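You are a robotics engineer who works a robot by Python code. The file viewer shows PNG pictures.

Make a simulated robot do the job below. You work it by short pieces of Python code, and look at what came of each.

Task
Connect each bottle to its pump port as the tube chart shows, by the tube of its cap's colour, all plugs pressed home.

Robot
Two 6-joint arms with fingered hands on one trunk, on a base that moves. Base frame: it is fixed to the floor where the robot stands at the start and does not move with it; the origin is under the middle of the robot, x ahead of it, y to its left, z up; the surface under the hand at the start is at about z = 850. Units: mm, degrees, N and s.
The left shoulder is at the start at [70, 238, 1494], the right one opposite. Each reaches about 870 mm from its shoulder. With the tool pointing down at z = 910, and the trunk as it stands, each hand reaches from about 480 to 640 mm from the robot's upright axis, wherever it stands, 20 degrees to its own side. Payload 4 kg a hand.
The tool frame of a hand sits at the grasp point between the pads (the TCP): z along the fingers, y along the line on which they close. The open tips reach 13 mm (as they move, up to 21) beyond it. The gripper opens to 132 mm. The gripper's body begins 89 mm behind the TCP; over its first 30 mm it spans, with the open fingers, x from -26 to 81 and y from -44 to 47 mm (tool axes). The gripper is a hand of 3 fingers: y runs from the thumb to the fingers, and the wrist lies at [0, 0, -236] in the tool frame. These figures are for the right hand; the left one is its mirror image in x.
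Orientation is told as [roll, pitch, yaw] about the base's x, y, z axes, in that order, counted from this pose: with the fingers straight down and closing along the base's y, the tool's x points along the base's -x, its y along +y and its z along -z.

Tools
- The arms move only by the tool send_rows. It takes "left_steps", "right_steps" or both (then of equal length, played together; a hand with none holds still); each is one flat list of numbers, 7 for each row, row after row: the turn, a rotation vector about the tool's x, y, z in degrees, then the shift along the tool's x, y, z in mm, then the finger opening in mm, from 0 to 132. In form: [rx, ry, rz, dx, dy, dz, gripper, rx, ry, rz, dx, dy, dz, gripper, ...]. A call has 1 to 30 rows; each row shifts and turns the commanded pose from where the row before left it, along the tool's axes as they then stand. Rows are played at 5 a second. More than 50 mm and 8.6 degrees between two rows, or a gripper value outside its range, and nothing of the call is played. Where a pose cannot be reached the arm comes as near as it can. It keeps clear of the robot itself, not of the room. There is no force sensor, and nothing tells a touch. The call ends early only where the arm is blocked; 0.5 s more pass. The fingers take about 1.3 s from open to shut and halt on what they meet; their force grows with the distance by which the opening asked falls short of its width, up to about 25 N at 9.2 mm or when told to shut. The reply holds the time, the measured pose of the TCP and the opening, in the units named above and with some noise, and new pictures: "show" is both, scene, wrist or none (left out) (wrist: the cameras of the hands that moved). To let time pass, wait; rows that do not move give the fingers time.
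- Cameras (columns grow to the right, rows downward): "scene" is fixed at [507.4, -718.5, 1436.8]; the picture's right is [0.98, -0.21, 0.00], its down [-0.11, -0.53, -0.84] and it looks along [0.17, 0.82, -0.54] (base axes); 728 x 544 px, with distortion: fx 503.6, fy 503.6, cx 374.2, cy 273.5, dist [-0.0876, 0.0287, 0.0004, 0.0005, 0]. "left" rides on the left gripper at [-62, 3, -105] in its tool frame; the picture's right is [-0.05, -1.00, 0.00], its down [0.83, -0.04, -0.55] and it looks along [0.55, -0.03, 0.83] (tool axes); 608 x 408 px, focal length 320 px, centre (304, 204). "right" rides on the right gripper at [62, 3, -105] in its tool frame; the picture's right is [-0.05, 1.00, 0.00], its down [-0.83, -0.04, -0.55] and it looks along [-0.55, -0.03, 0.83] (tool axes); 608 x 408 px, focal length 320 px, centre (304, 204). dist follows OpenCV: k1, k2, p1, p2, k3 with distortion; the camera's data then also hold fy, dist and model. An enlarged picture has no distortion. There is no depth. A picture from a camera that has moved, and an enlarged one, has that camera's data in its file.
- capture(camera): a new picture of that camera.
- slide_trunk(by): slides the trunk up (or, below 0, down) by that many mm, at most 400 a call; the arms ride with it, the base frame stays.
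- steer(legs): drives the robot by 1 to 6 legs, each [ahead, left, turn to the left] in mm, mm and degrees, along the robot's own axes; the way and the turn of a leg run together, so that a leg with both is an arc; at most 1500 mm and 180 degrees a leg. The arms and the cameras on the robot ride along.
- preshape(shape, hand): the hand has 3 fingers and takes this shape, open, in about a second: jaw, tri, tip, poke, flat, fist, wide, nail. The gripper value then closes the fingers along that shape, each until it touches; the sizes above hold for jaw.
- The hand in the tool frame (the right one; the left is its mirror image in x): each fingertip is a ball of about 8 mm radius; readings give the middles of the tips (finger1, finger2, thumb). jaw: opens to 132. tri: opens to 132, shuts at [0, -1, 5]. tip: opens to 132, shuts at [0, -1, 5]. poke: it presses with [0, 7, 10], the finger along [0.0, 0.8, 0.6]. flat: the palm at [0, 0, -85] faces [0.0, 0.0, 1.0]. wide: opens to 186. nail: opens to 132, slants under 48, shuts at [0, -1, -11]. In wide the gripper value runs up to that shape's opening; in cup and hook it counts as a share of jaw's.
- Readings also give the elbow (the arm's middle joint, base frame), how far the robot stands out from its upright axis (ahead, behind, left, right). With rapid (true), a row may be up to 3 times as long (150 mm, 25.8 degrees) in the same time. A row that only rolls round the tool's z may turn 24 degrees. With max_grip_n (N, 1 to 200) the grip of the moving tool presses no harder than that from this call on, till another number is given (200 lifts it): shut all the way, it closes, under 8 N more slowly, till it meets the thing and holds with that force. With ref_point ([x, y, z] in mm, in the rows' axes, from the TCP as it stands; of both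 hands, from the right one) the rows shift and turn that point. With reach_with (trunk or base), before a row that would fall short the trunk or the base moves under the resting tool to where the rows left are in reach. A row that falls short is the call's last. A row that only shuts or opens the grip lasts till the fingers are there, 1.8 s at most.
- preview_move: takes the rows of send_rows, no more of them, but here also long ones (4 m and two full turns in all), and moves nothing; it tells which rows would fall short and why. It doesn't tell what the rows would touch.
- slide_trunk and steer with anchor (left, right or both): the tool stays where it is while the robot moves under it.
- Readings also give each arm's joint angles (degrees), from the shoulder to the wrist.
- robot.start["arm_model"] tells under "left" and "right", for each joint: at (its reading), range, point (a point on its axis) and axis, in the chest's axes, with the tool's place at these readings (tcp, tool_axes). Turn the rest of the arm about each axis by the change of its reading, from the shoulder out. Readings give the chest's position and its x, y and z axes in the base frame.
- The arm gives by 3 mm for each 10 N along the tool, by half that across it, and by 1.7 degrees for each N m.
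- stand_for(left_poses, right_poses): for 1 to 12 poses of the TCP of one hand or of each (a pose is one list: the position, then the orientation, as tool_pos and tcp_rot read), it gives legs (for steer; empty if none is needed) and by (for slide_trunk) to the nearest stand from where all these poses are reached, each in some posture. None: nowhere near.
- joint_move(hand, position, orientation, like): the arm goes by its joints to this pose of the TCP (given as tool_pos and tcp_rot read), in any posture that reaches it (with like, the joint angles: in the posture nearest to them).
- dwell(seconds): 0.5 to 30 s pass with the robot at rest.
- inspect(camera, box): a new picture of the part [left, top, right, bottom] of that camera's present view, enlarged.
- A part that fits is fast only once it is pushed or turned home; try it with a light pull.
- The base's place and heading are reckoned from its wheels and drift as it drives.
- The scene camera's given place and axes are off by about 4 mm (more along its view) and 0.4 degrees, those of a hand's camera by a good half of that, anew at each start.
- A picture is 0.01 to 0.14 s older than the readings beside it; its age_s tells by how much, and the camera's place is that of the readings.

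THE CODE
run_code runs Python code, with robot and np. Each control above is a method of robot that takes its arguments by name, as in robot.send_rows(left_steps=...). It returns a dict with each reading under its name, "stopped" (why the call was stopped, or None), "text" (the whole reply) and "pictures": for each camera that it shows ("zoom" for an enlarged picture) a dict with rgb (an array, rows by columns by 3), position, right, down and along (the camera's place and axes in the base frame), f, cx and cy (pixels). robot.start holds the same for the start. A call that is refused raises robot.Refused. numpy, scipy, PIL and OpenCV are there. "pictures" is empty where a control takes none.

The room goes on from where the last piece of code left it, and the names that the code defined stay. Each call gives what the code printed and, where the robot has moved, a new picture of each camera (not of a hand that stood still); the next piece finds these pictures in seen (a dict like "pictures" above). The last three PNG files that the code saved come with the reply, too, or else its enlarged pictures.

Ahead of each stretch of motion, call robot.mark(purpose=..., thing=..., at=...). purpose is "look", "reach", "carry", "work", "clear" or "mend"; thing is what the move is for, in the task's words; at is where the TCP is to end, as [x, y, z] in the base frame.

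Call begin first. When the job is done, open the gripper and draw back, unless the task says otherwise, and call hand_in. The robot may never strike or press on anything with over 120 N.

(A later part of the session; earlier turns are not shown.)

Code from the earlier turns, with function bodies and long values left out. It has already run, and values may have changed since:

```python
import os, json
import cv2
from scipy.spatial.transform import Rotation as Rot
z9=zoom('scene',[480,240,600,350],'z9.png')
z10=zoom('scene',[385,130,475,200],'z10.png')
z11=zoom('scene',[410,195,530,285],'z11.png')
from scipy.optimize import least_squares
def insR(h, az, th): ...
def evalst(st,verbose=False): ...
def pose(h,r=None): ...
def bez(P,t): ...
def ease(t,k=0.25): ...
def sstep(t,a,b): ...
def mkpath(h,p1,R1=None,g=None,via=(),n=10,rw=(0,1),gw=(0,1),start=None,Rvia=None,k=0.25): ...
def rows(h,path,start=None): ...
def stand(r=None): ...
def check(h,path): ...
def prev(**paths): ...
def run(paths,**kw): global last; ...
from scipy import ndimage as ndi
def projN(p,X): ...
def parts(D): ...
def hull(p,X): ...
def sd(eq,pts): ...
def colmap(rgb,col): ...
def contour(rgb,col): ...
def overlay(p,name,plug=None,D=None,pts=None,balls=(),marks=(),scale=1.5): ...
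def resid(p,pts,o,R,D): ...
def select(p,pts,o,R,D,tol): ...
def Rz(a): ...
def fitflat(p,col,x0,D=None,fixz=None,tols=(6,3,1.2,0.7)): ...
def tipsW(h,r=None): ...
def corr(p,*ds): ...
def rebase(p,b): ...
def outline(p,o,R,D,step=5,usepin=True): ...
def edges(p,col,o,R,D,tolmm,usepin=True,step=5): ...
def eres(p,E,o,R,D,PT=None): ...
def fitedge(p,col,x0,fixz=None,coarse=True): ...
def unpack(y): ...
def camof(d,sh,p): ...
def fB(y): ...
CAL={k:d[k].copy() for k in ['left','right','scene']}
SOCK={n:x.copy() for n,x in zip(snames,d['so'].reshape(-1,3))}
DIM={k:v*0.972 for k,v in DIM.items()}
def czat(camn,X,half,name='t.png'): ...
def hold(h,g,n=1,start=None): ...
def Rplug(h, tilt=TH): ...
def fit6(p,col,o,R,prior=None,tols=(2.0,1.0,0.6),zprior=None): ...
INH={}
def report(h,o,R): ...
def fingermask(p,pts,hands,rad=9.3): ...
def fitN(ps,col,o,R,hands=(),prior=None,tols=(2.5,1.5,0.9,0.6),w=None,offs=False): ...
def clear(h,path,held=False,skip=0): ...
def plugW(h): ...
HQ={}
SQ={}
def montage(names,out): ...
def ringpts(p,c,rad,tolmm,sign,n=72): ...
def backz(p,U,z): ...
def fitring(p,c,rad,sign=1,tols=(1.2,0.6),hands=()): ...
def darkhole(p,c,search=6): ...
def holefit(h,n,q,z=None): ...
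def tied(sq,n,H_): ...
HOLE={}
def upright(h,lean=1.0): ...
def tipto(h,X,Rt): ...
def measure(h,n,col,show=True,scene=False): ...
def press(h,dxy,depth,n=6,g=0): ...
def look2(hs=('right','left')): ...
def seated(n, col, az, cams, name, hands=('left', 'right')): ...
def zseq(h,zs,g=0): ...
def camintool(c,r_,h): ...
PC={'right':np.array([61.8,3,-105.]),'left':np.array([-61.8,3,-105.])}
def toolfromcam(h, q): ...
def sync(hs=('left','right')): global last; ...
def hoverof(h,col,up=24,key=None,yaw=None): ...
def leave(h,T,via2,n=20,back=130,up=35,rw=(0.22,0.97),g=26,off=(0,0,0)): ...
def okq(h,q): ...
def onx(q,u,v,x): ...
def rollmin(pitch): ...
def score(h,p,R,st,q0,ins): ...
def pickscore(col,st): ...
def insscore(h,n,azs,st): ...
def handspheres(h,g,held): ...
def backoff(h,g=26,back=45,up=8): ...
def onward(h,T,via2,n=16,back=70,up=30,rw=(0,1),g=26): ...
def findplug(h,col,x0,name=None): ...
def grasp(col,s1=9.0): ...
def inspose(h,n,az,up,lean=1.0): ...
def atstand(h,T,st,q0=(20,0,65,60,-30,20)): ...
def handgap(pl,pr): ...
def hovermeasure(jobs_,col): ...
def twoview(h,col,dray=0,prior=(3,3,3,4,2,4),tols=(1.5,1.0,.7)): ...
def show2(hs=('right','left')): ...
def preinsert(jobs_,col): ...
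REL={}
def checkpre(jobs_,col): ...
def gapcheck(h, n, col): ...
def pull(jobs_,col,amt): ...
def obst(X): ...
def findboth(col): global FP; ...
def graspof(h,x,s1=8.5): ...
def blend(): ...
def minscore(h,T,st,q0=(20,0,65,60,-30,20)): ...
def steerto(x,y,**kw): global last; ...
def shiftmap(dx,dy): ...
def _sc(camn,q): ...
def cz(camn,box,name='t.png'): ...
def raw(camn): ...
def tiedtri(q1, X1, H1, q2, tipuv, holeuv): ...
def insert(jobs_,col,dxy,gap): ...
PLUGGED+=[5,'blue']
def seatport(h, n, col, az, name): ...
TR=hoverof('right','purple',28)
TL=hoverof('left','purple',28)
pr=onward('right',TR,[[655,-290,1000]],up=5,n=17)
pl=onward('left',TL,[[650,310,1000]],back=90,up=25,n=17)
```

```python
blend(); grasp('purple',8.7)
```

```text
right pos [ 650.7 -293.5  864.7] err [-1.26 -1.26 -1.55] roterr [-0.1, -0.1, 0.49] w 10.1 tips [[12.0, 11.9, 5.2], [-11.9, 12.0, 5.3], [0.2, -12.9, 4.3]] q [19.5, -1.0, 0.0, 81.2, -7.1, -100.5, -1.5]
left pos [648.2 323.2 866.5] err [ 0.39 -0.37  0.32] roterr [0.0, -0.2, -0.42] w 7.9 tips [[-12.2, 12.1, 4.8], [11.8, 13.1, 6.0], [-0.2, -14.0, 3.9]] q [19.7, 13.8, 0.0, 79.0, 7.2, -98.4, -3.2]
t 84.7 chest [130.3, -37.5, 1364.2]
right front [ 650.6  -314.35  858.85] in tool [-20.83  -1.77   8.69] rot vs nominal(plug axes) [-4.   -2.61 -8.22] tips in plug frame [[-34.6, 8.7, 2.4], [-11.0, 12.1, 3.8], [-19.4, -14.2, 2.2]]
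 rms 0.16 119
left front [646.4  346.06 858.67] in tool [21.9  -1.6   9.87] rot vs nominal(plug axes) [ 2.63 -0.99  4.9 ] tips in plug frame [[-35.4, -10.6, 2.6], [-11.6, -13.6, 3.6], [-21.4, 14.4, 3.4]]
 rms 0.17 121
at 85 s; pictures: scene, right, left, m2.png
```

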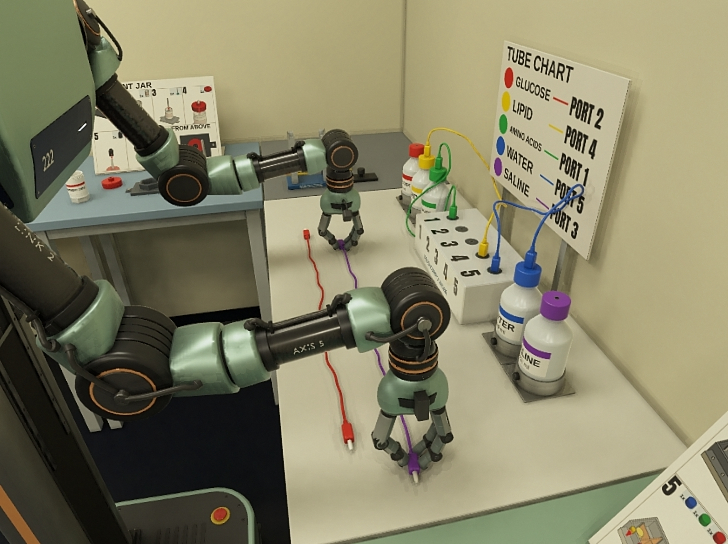

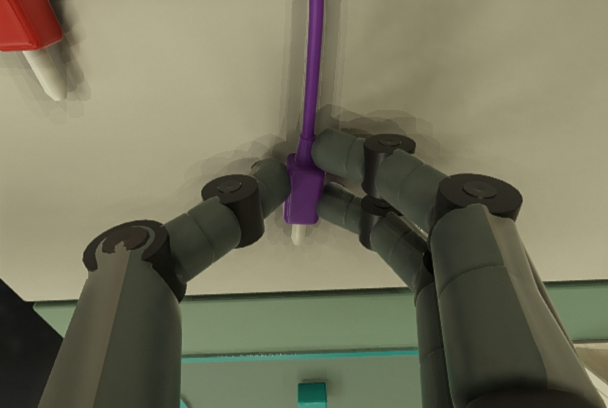

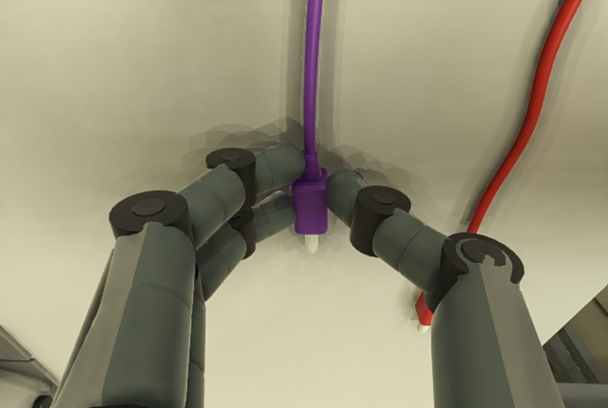

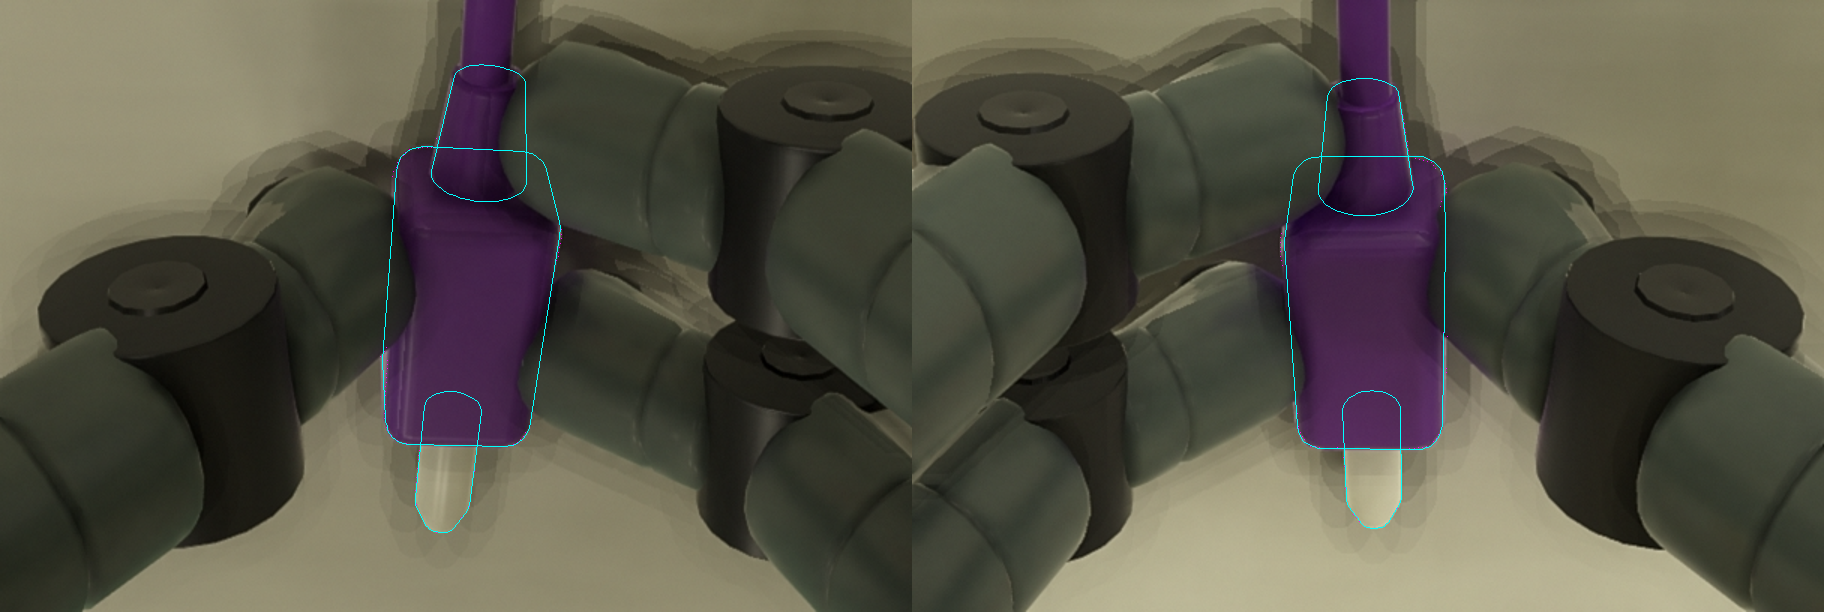

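```python
def debias(h,dz=0.8):
    o,R=INH[h]; v=o-PC[h]; v/=np.linalg.norm(v); rv=np.degrees(Rot.from_matrix(Rplug(h).T@R).as_rotvec()); rv[1]=(rv[1]-2.8)/2
    INH[h]=(o-v*dz,Rplug(h)@Rot.from_rotvec(np.radians(rv)).as_matrix())
debias('left'); debias('right')
TL=inspose('left',3,-28,36); TR=inspose('right','purple',25,37)
atstand('left',TL,stand()); atstand('right',TR,stand())
pr=mkpath('right',*TR,0,via=[[650,-285,1020],[790,-205,1130]],n=20,rw=(0.16,0.97))
pl=mkpath('left',*TL,0,via=[[650,310,1020],[800,170,1070]],n=20,rw=(0.15,0.95))
clear('right',pr,True,2); clear('left',pl,True,2); prev(left=pl,right=pr); handgap(pl,pr)
for h,T in (('right',TR),('left',TL)): clear(h,[(T[0]-[0,0,36],T[1],24)])
```

```text
left at (125.7, -36.0, 0.2, -129.79999999999995) scores [10.5, 12.0, 10.0] [ 31.92   4.67  37.98 115.49 -34.15 -33.21] tilt 5.1
right at (125.7, -36.0, 0.2, -129.79999999999995) scores [7.9, 6.6, 6.4] [ 24.48   0.96  63.74  84.14 -24.66  -2.83] tilt 4.2
right clear {'table': (23.0, 2), 'purple': (21.0, 19)}
left clear {'table': (23.4, 2), 'pump': (20.0, 19), 'plug4': (31.4, 19)}
left q [ 27.28   5.18  54.1   98.7  -30.79 -12.63] margin 9.2 err 0.000 dq 13 minpitch 31 maxrot 7.6 maxstep 26.3
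right q [ 24.02   1.05  72.59  67.27 -26.79  15.95] margin 5.5 err 0.000 dq 10 minpitch 27 maxrot 7.6 maxstep 26.2
every row is in reach
left fingertips at the last pose, as now bent (base frame): [[897.0, 148.0, 1010.0], [897.0, 152.0, 986.0], [884.0, 129.0, 996.0]]
right fingertips at the last pose, as now bent (base frame): [[897.0, -192.0, 1090.0], [897.0, -197.0, 1066.0], [885.0, -174.0, 1075.0]]
hands gap 277 span [616, 614, 611, 605, 594, 579, 561, 540]
right clear {'purple': (4.2, 0)}
left clear {'pump': (3.1, 0), 'plug4': (23.8, 0), 'plug1': (34.2, 0), 'tube4': (34.7, 0)}
at 85 s; pictures: scene
```

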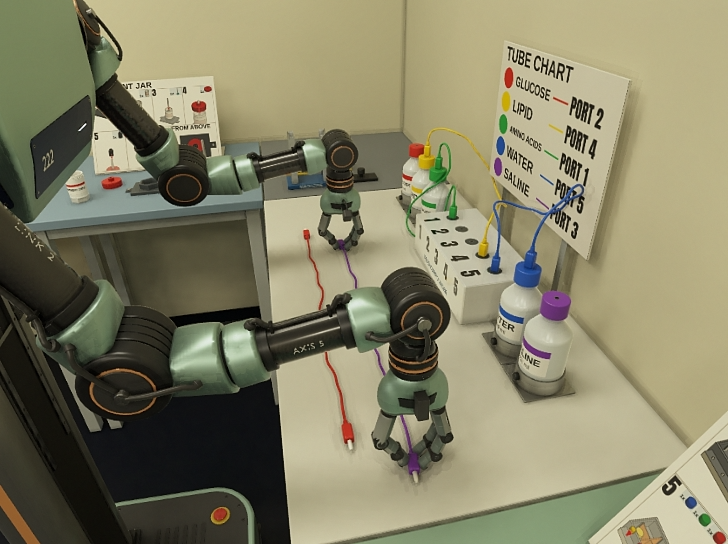

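```python
robot.mark(purpose='carry',thing='purple tube to port 3 and the saline bottle',at=TR[0].tolist())
r=run(dict(left=pl,right=pr)); sync()
JP=[('right','purple'),('left',3)]
hovermeasure(JP,'purple')
```

```text
left pos [887.4 141.3 997.5] err [ 0.87 -0.33 -1.98] roterr [0.12, 0.35, 0.1] w 8.3 tips [[-11.5, 9.8, 4.1], [11.8, 13.1, 6.0], [0.0, -11.8, 2.9]] q [26.8, 5.4, 0.0, 55.5, 97.4, -30.4, -10.9]
right pos [ 886.6 -186.6 1077.5] err [-2.27 -3.    2.71] roterr [0.06, -0.33, -0.31] w 10.0 tips [[11.6, 11.4, 4.0], [-11.9, 12.0, 5.3], [0.7, -11.4, 2.7]] q [23.5, 1.0, 0.0, 74.2, 66.4, -26.7, 16.9]
t 89.7 chest [131.9, -36.5, 1365.4]
 hole purple [ 894.97 -182.85 1016.85] rad 3.44 N 72
right one view: moved [ 0.26  0.02 -0.  ] [-0.87 -0.02  0.39] tip-hole [-1.25 -2.04 22.84] hole [ 895.15 -182.78 1016.62]
right front [ 894.1  -184.6  1055.56] in tool [-20.61  -1.77   8.06] rot vs nominal(plug axes) [-4.88 -2.64 -7.86] tips in plug frame [[-33.9, 8.4, 3.1], [-10.6, 12.2, 3.4], [-20.1, -12.8, 3.1]]
 hole 3 [892.91 139.39 941.27] rad 13.88 N 72
left one view: moved [ 0.9  -0.32  0.  ] [ 2.54 -1.82  0.47] tip-hole [-0.57  0.36 18.33] hole [893.54 139.05 940.36]
left front [893.83 139.11 974.77] in tool [22.35 -1.33  9.29] rot vs nominal(plug axes) [ 5.24 -3.62  5.37] tips in plug frame [[-34.9, -7.6, 4.7], [-11.9, -13.1, 4.2], [-21.5, 12.9, 4.4]]
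at 90 s; pictures: scene, right, left, m2.png, m.png
```

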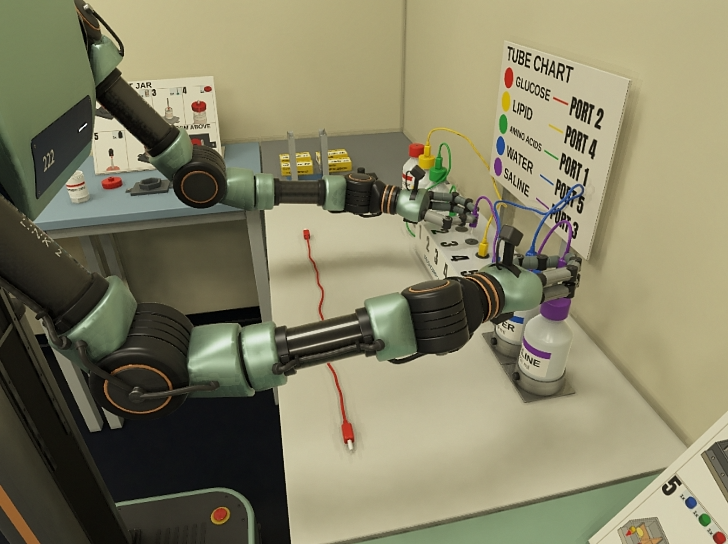

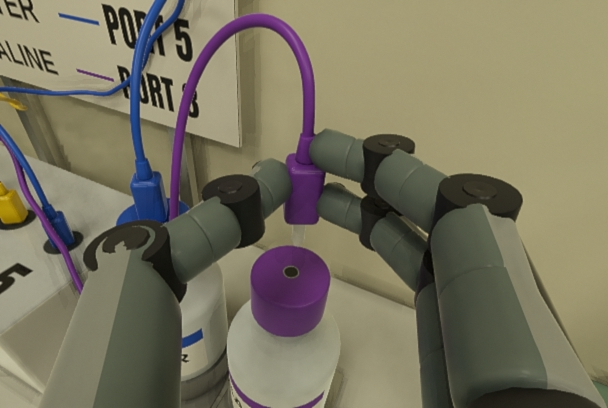

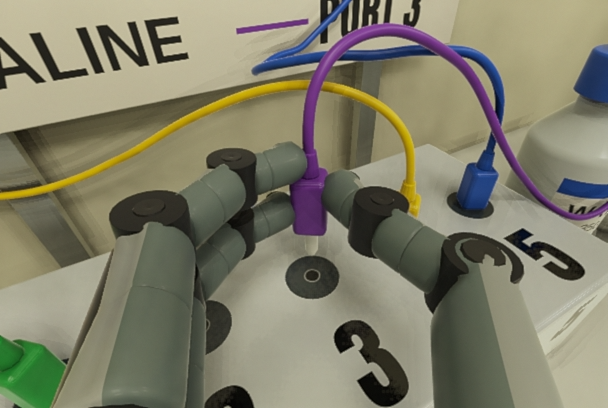

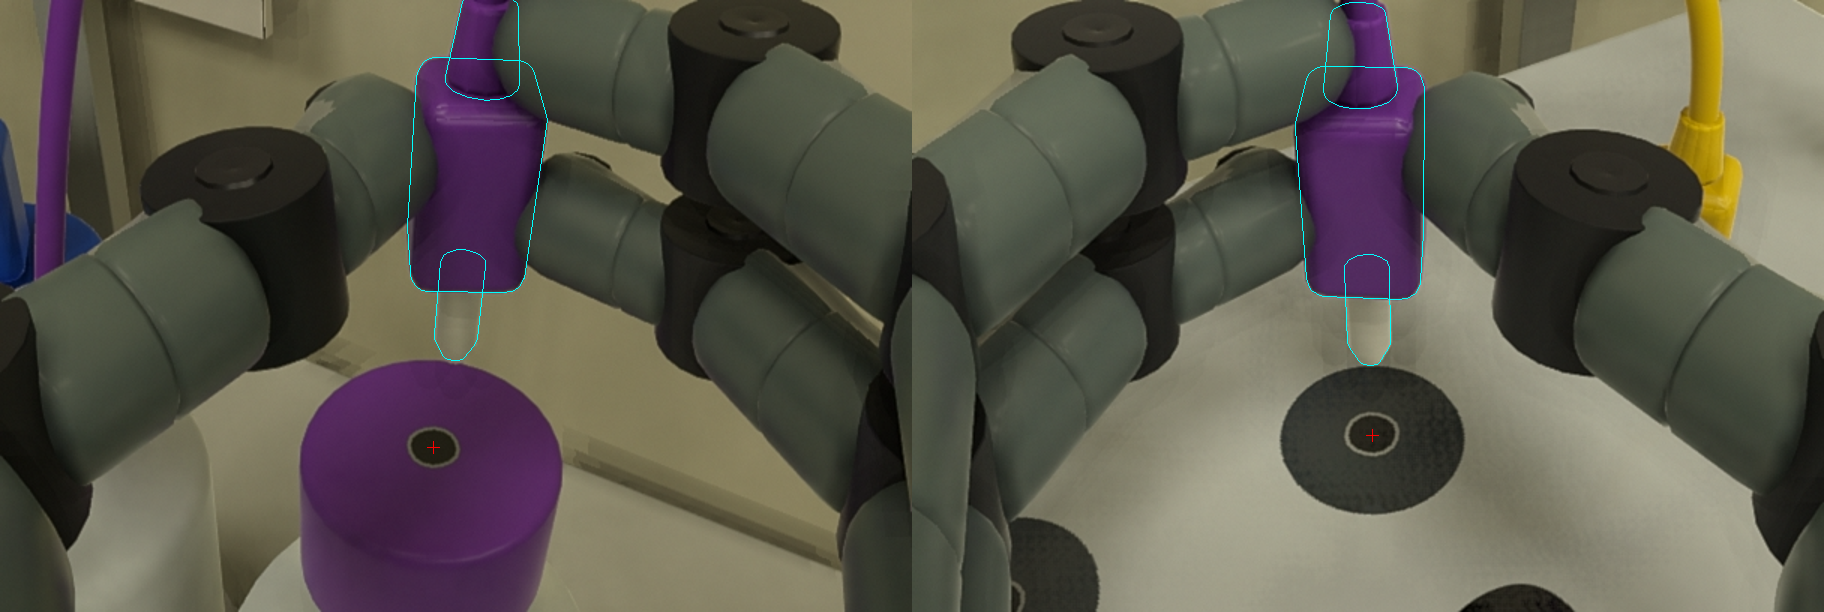

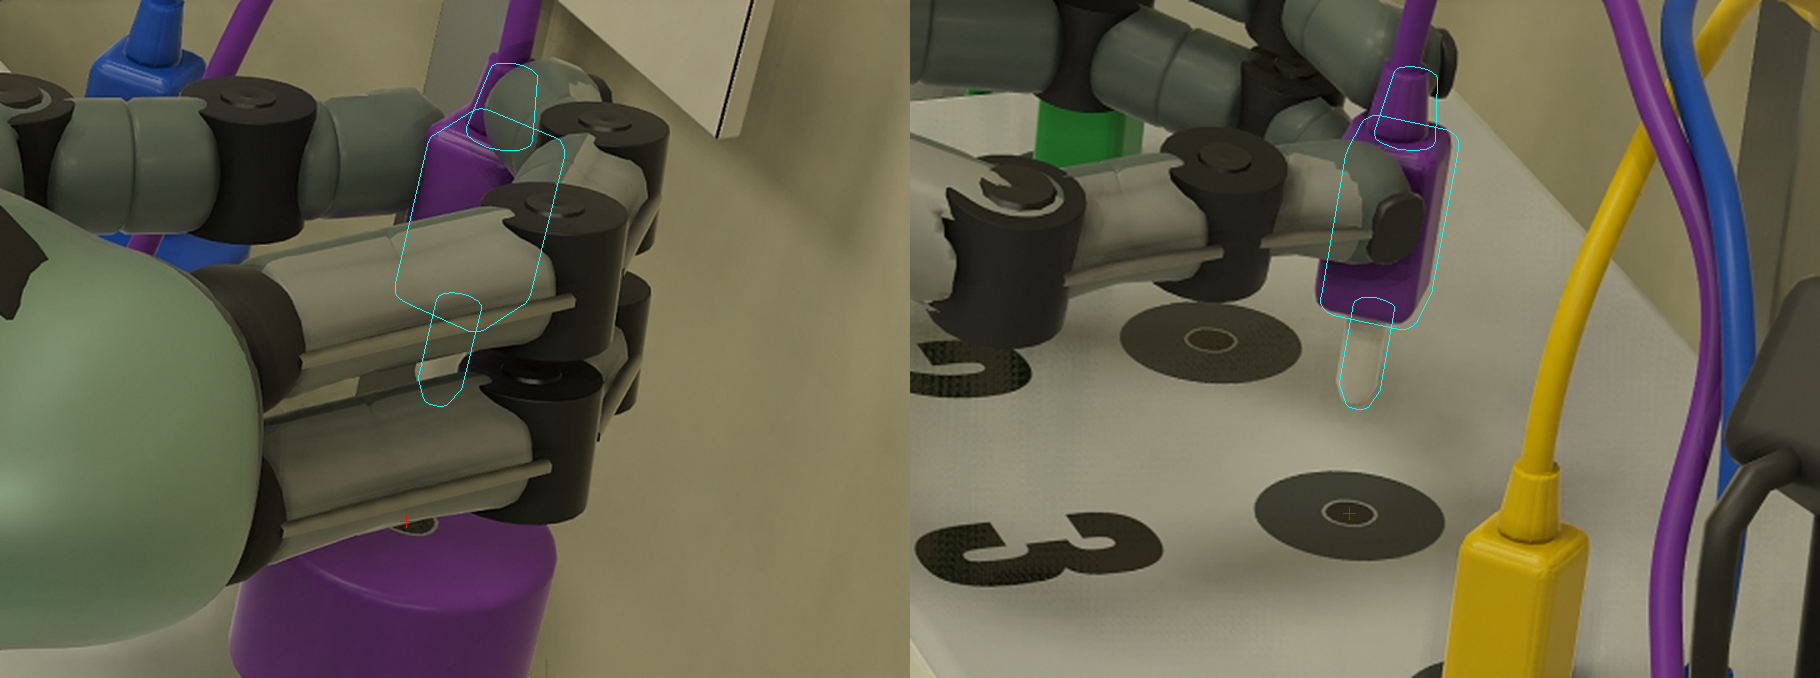

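```python
def sc0(p): return _sc('scene',corr(p,CAL['scene']))
for n,p in [('purple',z9),('blue',z9),('red',z10),(2,z11),(3,z11)]:
    c=fitring(sc0(p),SOCK[n],3.5,1,(.8,.4))[0]; print(n,c-SOCK[n]); SOCK[n]=c
A_=np.arange(96)*np.pi/48; U_=np.c_[np.cos(A_),np.sin(A_),0*A_]
def capmodel(Rc,f): return np.vstack([U_*(Rc-f+f*np.sin(a))+[0,0,-f+f*np.cos(a)] for a in np.linspace(0,np.pi/2,6)]+[U_*Rc+[0,0,-24]])
def capedges(p,col,c,Rc,f,tolmm,hands=()):
    img=cv2.GaussianBlur(p['rgb'].astype(np.float32),(0,0),0.7); cm=colmap(p['rgb'],col); mm=np.linalg.norm(c-p['position'])/p['f']
    v,eq=hull(p,c+capmodel(Rc,f)); v2=np.vstack([v,v[:1]]); Ls=np.r_[0,np.cumsum(np.linalg.norm(np.diff(v2,axis=0),axis=1))]
    pt=lambda s: np.c_[np.interp(s%Ls[-1],Ls,v2[:,0]),np.interp(s%Ls[-1],Ls,v2[:,1])]; s=np.arange(0,Ls[-1],4); u=pt(s); t=pt(s+2)-pt(s-2)
    nr=np.c_[t[:,1],-t[:,0]]; nr/=np.linalg.norm(nr,axis=1)[:,None]; nr*=np.sign(((u-v.mean(0))*nr).sum(1))[:,None]
    samp=lambda im,u: ndi.map_coordinates(im,[u[:,1]-.5,u[:,0]-.5],order=1,mode='nearest'); ss=np.arange(-tolmm/mm,tolmm/mm,.25); out=[]; H_,W_=cm.shape
    for a,b in zip(u,nr):
        if b[1]>0.3 or not(8<a[0]<W_-8 and 8<a[1]<H_-8): continue
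        line=a+ss[:,None]*b; g=np.linalg.norm([samp(img[...,k],line+b*.75)-samp(img[...,k],line-b*.75) for k in range(3)],axis=0)*((samp(cm,line-b*4)>0)&(samp(cm,line+b*4)<0)); i=g.argmax()
        if g[i]>8 and 0<i<len(ss)-1: out.append(line[i])
    out=np.array(out); return out[fingermask(p,out,hands)]
q=sc0(z9); CAP=np.array([19.,2.])
for tol in (2,0.8):
    Es={n:capedges(q,n,SOCK[n],*CAP,tol) for n in ('purple','blue')}
    s=least_squares(lambda y:np.concatenate([sd(hull(q,SOCK[n]+capmodel(*y))[1],E) for n,E in Es.items()]),CAP,loss='soft_l1',f_scale=.5); CAP=s.x; print('cap',CAP,np.median(np.abs(s.fun)))
def caprange(h,q,n,H_):
    o=q['position']; v=(H_-o)/np.linalg.norm(H_-o); t=0
    for tol in (1.5,0.7):
        E=capedges(q,n,H_+v*t,*CAP,tol,[h]); s=least_squares(lambda y:sd(hull(q,H_+v*y[0]+capmodel(*CAP))[1],E),[t],loss='soft_l1',f_scale=.5); t=s.x[0]
    print(' cap range +%.2f N %d res %.2f'%(t,len(E),np.median(np.abs(s.fun)))); return H_+v*t
HOLE['right']=caprange('right',HQ['right'],'purple',HOLE['right']); print(HOLE['right'])
for h,n in JP:
    o,R=plugW(h); sq=dict(czat('scene',o+R[:,0]*6,50)); sq['position']=sq['position']+HOLE[h]-SOCK[n]; SQ[h]=sq
twoview('left','purple',-1.2)
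o,R=plugW('right'); print('right tip-hole',o+R[:,0]*16.1-HOLE['right']); overlay(HQ['right'],'right.png',(o,R),marks=[HOLE['right']]); overlay(SQ['right'],'rights.png',(o,R),marks=[HOLE['right']],scale=1.25)
os.remove('t.png'); show2()
```

```text
purple [0.5  0.27 0.  ]
blue [0.28 0.15 0.  ]
red [0.22 0.22 0.  ]
2 [ 0.   -0.14  0.  ]
3 [0.12 0.06 0.  ]
cap [20.7   2.51] 0.2774577995756085
cap [20.81  2.64] 0.30133921731705016
 cap range +1.72 N 100 res 0.36
[ 896.19 -182.37 1015.31]
left front [893.05 139.52 975.42] in tool [21.78 -1.28  8.36] rot vs nominal(plug axes) [ 5.62 -2.87  5.37] tips in plug frame [[-34.3, -7.7, 3.4], [-11.4, -13.2, 3.2], [-21.0, 12.9, 3.1]]
 rms 0.13 87 90 tip-hole [-1.17  0.67 18.97] axis [ -2.43   0.72 -57.24]
right tip-hole [-2.29 -2.45 24.15]
at 90 s; pictures: m2.png, m.png
```

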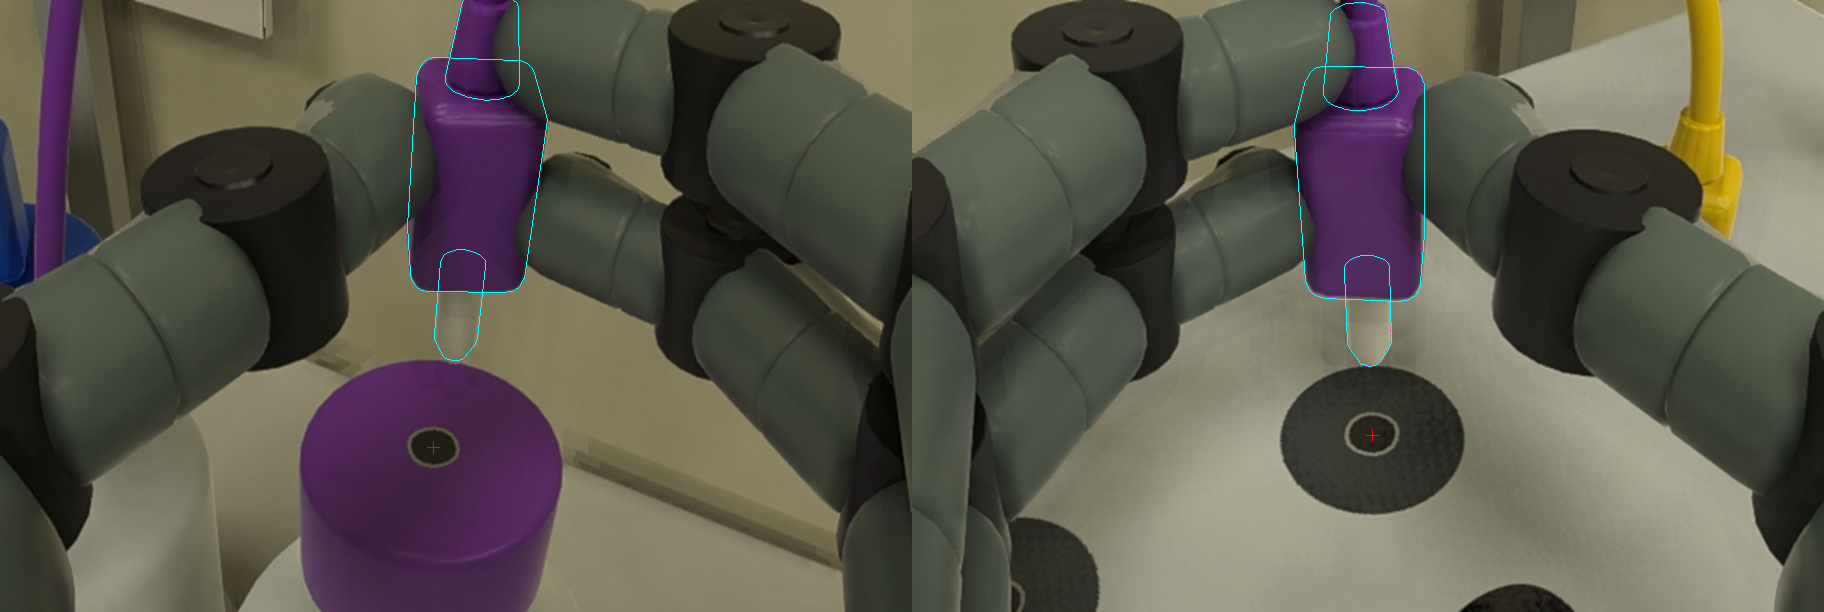

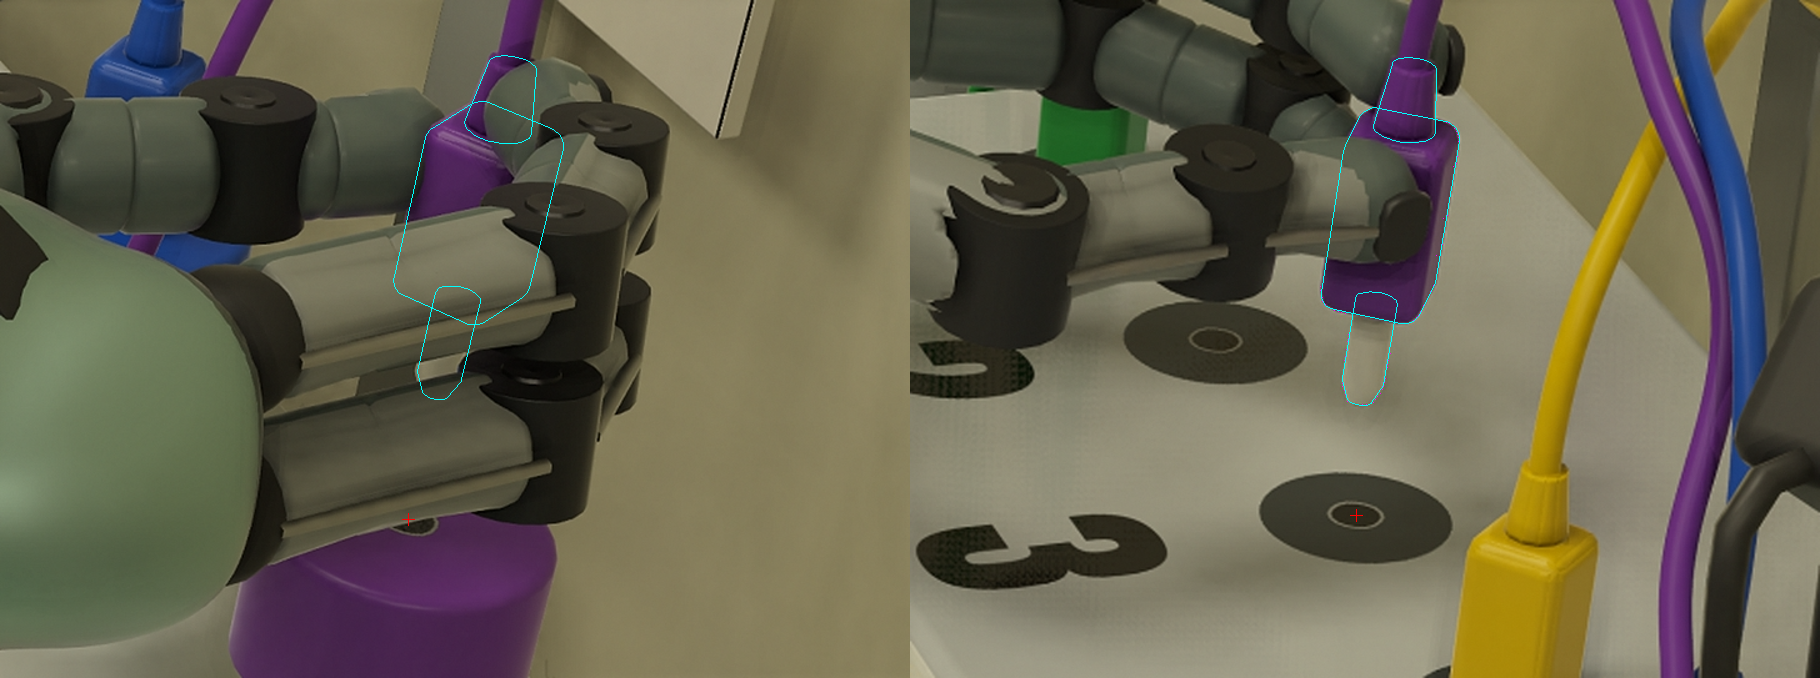

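```python
def checkpre(jobs_,col):
    for h,n in jobs_:
        o,R=plugW(h); q=HQ[h]=czat(h,o+R[:,0]*12,34)
        H0=HOLE[h].copy(); c=darkhole(q,H0,3.6)
        if isinstance(n,int):
            c=fitring(q,c,14,1,(1.2,.5),[h]); H_=q['position']+(c[0]-q['position'])*13.97/c[1]
        else:
            H_=caprange(h,q,n,fitring(q,c,3.5,1,(.6,.4))[0])
        tip=o+R[:,0]*DIM['P']; REL[h]=tip-H_; HOLE[h]=H_
        print(h,'hole',H_,'shift',H_-H0,'tip-hole',REL[h])
        sq=czat('scene',o+R[:,0]*6,40); sq=dict(sq); sq['position']=sq['position']+H_-SOCK[n]; SQ[h]=sq
        overlay(q,h+'.png',(o,R),marks=[H_]); overlay(sq,h+'s.png',(o,R),marks=[H_],scale=1.25)
    os.remove('t.png'); show2([h for h,n in jobs_])
preinsert(JP,'purple')
```

```text
right clear {'purple': (1.2, 0)}
right tilt 4.2 roll 7.7
left clear {'pump': (2.3, 0), 'plug4': (29.3, 0)}
left tilt 4.1 roll 5.2
right pos [ 891.  -183.8 1055.9] err [0.89 0.17 0.29] roterr [-0.2, 0.07, 0.01] w 10.0 tips [[11.6, 11.4, 4.0], [-11.9, 12.0, 5.3], [0.7, -11.4, 2.7]] q [24.1, 0.6, 0.0, 69.6, 72.7, -25.5, 9.7]
left pos [887.  142.6 980. ] err [-0.48  1.21 -1.81] roterr [-0.12, 0.05, 0.12] w 8.3 tips [[-11.5, 9.8, 4.1], [11.8, 13.1, 6.0], [0.0, -11.8, 2.9]] q [28.4, 5.2, 0.0, 48.7, 108.1, -31.8, -23.2]
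t 90.7 chest [132.0, -36.5, 1365.4]
 cap range +0.67 N 107 res 0.32
right hole [ 897.51 -183.26 1014.83] shift [ 1.31 -0.89 -0.48] tip-hole [0.8  0.2  3.24]
left hole [893.45 139.87 940.95] shift [-0.09  0.82  0.59] tip-hole [0.04 1.02 2.36]
at 91 s; pictures: scene, right, left, m2.png, m.png
```

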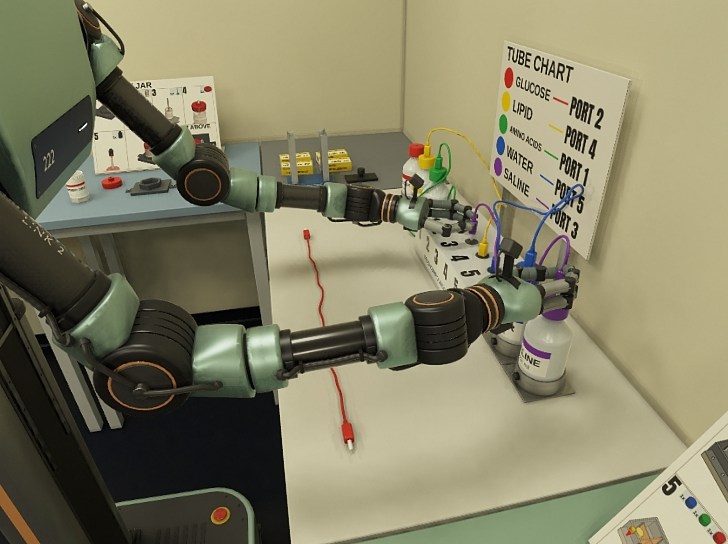

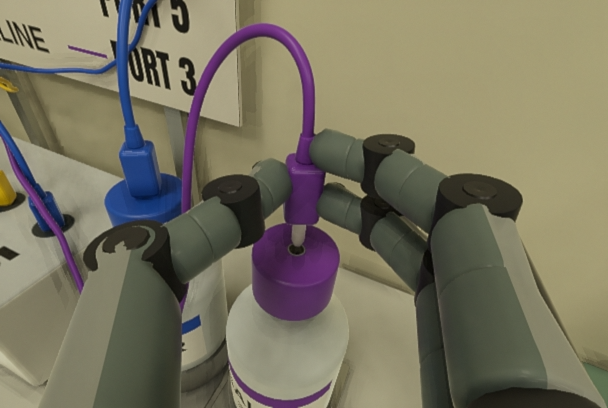

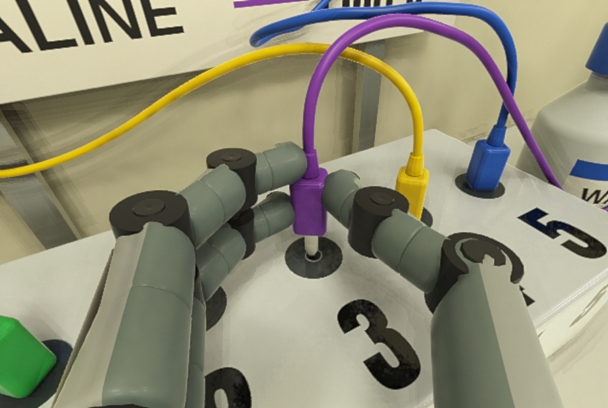

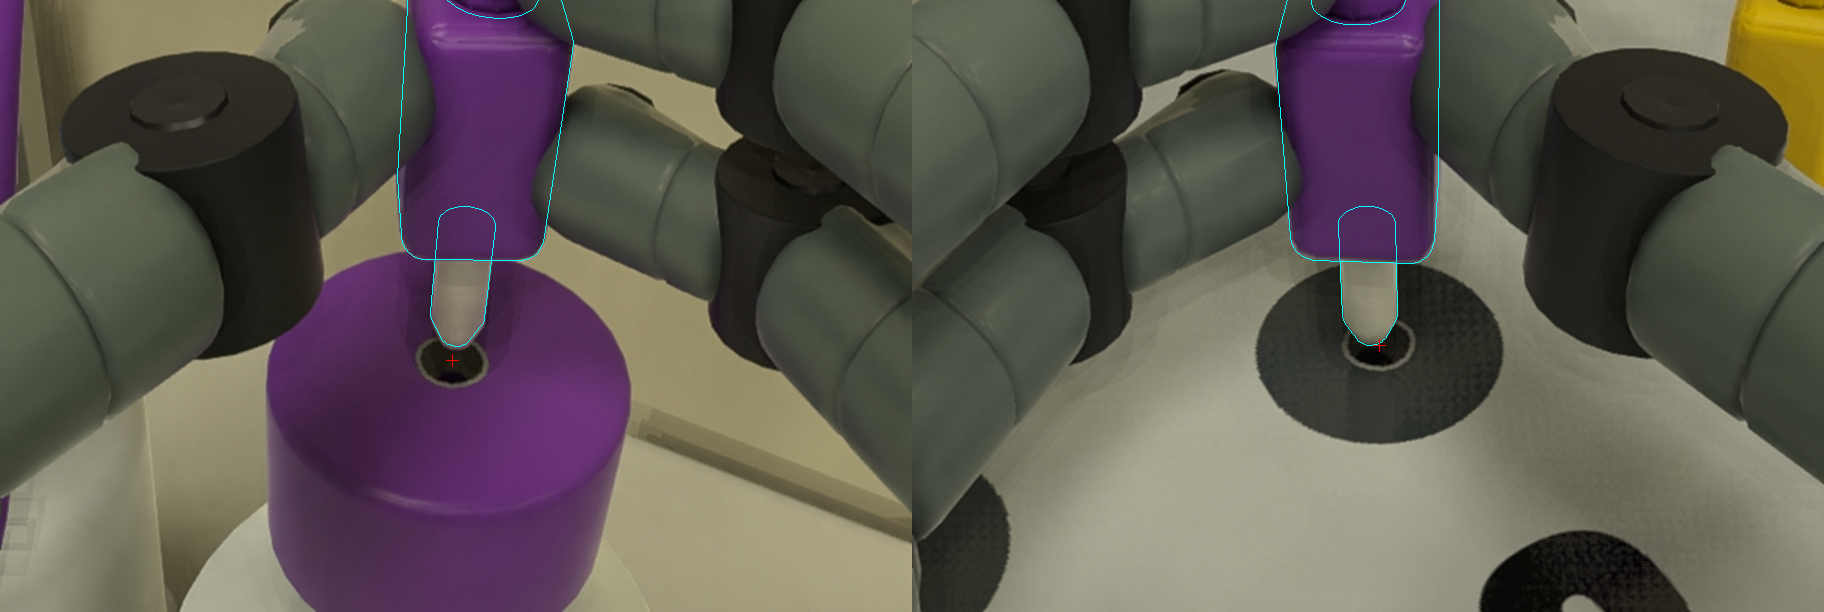

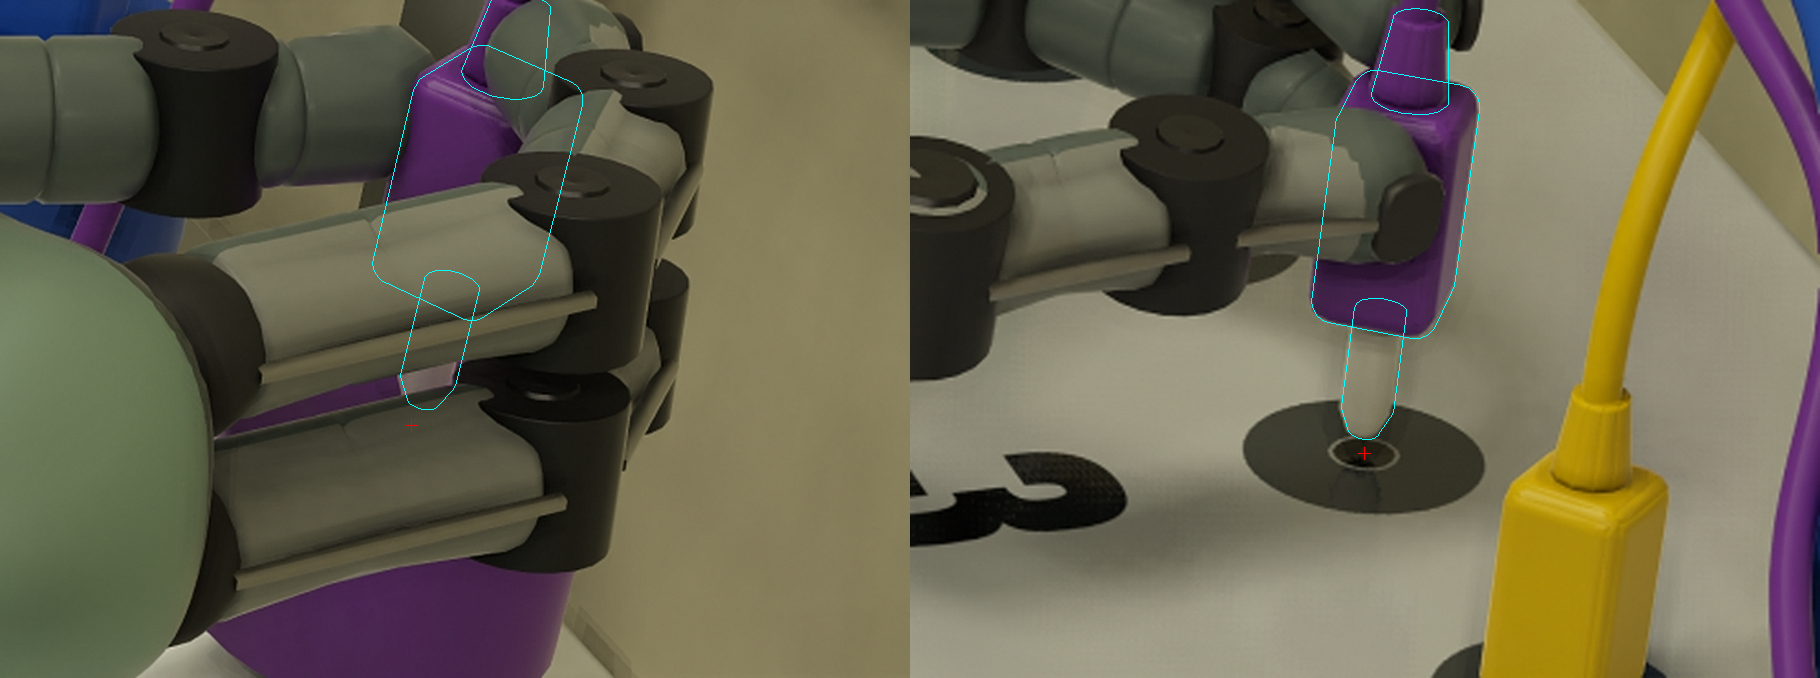

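```python
def insert(jobs_,col,dxy,gap):
    hs=[h for h,n in jobs_]; z0={h:pose(h)[0][2] for h in hs}
    robot.mark(purpose='work',thing='press the %s plugs home'%col,at=(pose(hs[0])[0]-[0,0,gap[hs[0]]+16]).tolist())
    paths={}
    for h in hs:
        p,R=pose(h); D_=gap[h]+8.0; paths[h]=[(p+[dxy[h][0],dxy[h][1],-D_*u],R,0) for u in (0.03,0.25,0.65,1.0)]
    run(paths); sync()
    dz={h:round(z0[h]-pose(h)[0][2]-gap[h],1) for h in hs}; print('entered',dz)
    if min(dz.values())<3.5: print('NOT SURE'); look2(hs); return
    run({h:zseq(h,[-3,-8,-13,-17,-19]) for h in hs}); sync()
    dz={h:round(z0[h]-pose(h)[0][2]-gap[h],1) for h in hs}; print('depth',dz)
    for h,n in jobs_: gapcheck(h,n,col)
    os.remove('t.png'); look2(hs)
insert(JP,'purple',dict(right=(-0.6,-0.1),left=(0,-1.0)),dict(right=3.5,left=2.4))
```

```text
right pos [ 889.1 -183.1 1046.8] err [-2.59  1.54  2.92] roterr [-0.14, -0.28, -0.05] w 10.0 tips [[11.6, 11.4, 4.0], [-11.9, 12.0, 5.3], [0.7, -11.4, 2.7]] q [24.2, 0.6, 0.0, 67.7, 76.8, -24.9, 5.2]
left pos [886.3 141.6 973.3] err [-1.18 -0.71  1.94] roterr [0.05, -0.28, 0.04] w 8.3 tips [[-11.5, 9.8, 4.1], [11.8, 13.1, 6.0], [0.0, -11.8, 2.9]] q [29.1, 4.9, 0.0, 46.0, 111.3, -32.4, -27.4]
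t 91.8 chest [128.5, -37.0, 1364.0]
entered {'right': np.float64(5.0), 'left': np.float64(4.9)}
right pos [ 889.  -184.2 1035.9] err [-1.12  0.1   8.05] roterr [0.06, -0.89, -0.09] w 9.9 tips [[11.6, 11.4, 4.0], [-11.9, 12.0, 5.3], [0.7, -11.4, 2.7]] q [25.3, 0.5, 0.0, 63.0, 86.2, -24.2, -4.9]
left pos [886.5 141.4 962.2] err [1.09 0.72 6.73] roterr [-0.11, -0.61, 0.03] w 8.9 tips [[-11.5, 9.8, 4.1], [11.8, 13.1, 6.0], [0.0, -11.8, 2.9]] q [32.7, 4.8, 0.0, 36.8, 119.2, -35.1, -36.9]
t 93.3 chest [124.5, -37.9, 1364.7]
depth {'right': np.float64(16.6), 'left': np.float64(17.5)}
right slip in hand [-0.04  0.24  0.  ] front z - hole z -0.6
left slip in hand [-0.93 -0.2   0.  ] front z - hole z -0.4
at 93 s; pictures: scene, right, left, m2.png, m.png
```

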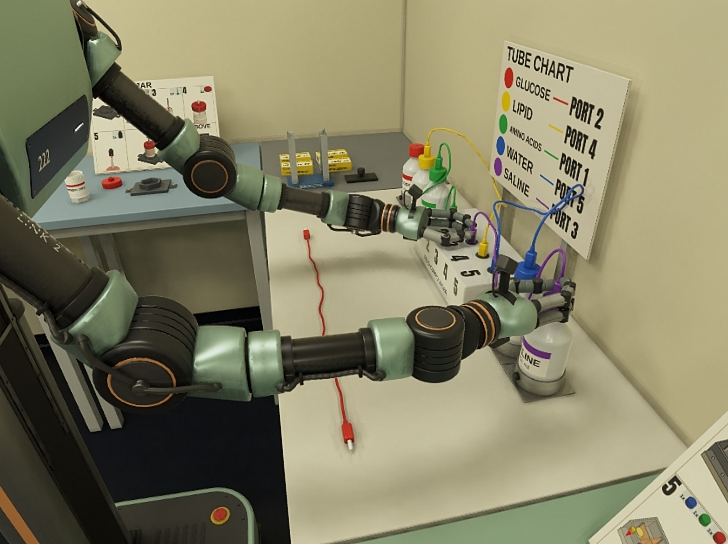

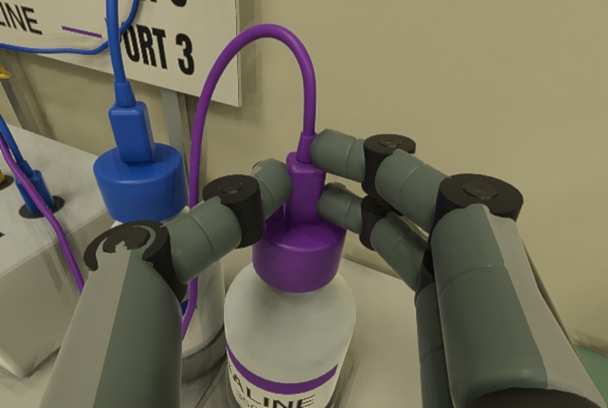

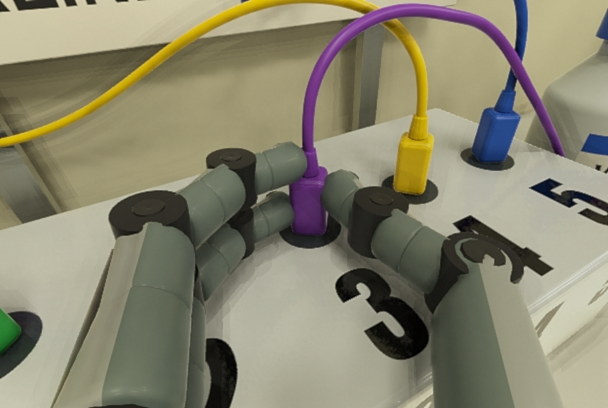

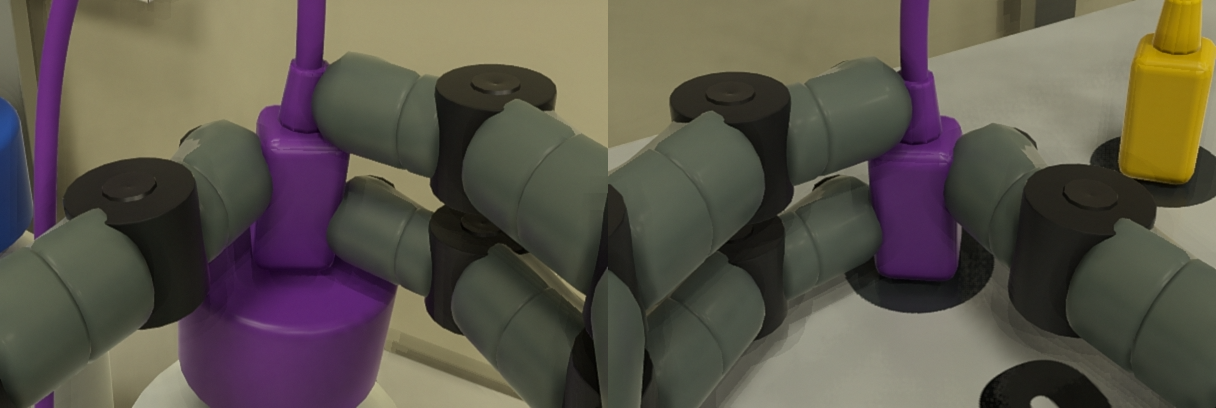

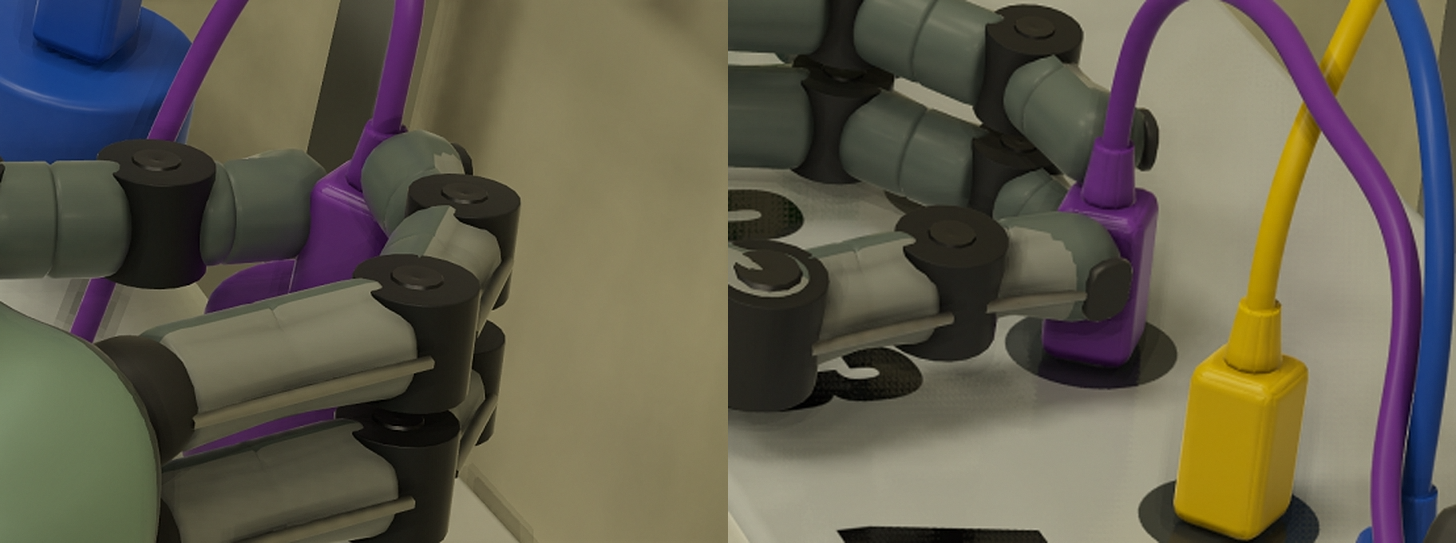

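```python
pull(JP,'purple',dict(right=13.5,left=12.5))
ys=[0,40,80,120,160]
for x,dz in [(100,-130),(126,-130),(150,-130),(126,-90),(126,-60)]: print(x,dz,[round(pickscore('red',(x,y,0,dz)),1) for y in ys])
ys=[260,280,300,320,340,360]
for x,dz in [(110,-130),(126,-130),(150,-130),(126,-90)]:
    print(x,dz,[(round(insscore('right',2,[23],(x,y,0,dz))[0]),round(insscore('left','red',[25,35],(x,y,0,dz))[0])) for y in ys])
```

```text
right pos [ 889.6 -184.  1037.1] err [ -1.82  -1.18 -11.71] roterr [-0.32, 1.01, -0.11] w 9.8 tips [[11.6, 11.4, 4.0], [-11.9, 12.0, 5.3], [0.7, -11.4, 2.7]] q [24.2, 0.7, 0.0, 66.1, 80.3, -24.6, 1.5]
left pos [885.6 141.1 962.1] err [ -0.58  -0.59 -12.31] roterr [0.29, 0.81, 0.2] w 8.9 tips [[-11.5, 9.8, 4.1], [11.8, 13.1, 6.0], [0.0, -11.8, 2.9]] q [30.1, 4.9, 0.0, 42.7, 114.1, -33.2, -30.8]
t 94.3 chest [132.1, -38.3, 1364.2]
rose {'right': np.float64(1.7), 'left': np.float64(1.5)}
right slip in hand [0.   0.06 0.  ] front z - hole z 1.0
left slip in hand [-0.4  -0.01  0.  ] front z - hole z 0.5
100 -130 [np.float64(2.1), np.float64(4.4), np.float64(4.8), np.float64(4.3), np.float64(4.3)]
126 -130 [np.float64(1.5), np.float64(3.2), np.float64(3.6), np.float64(3.1), np.float64(3.7)]
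150 -130 [np.float64(0.7), np.float64(2.4), np.float64(2.9), np.float64(2.3), np.float64(3.0)]
126 -90 [np.float64(2.4), np.float64(9.2), np.float64(10.7), np.float64(10.2), np.float64(4.5)]
126 -60 [np.float64(2.9), np.float64(9.2), np.float64(15.5), np.float64(11.2), np.float64(4.9)]
110 -130 [(2, 13), (3, 12), (4, 13), (5, 14), (6, 15), (7, 16)]
126 -130 [(2, 13), (3, 15), (4, 16), (5, 18), (5, 18), (6, 17)]
150 -130 [(0, 18), (3, 19), (4, 18), (5, 18), (5, 17), (6, 16)]
126 -90 [(-50, 13), (0, 12), (2, 11), (3, 11), (3, 13), (3, 14)]
at 94 s; pictures: scene, right, left, m2.png, m.png
```

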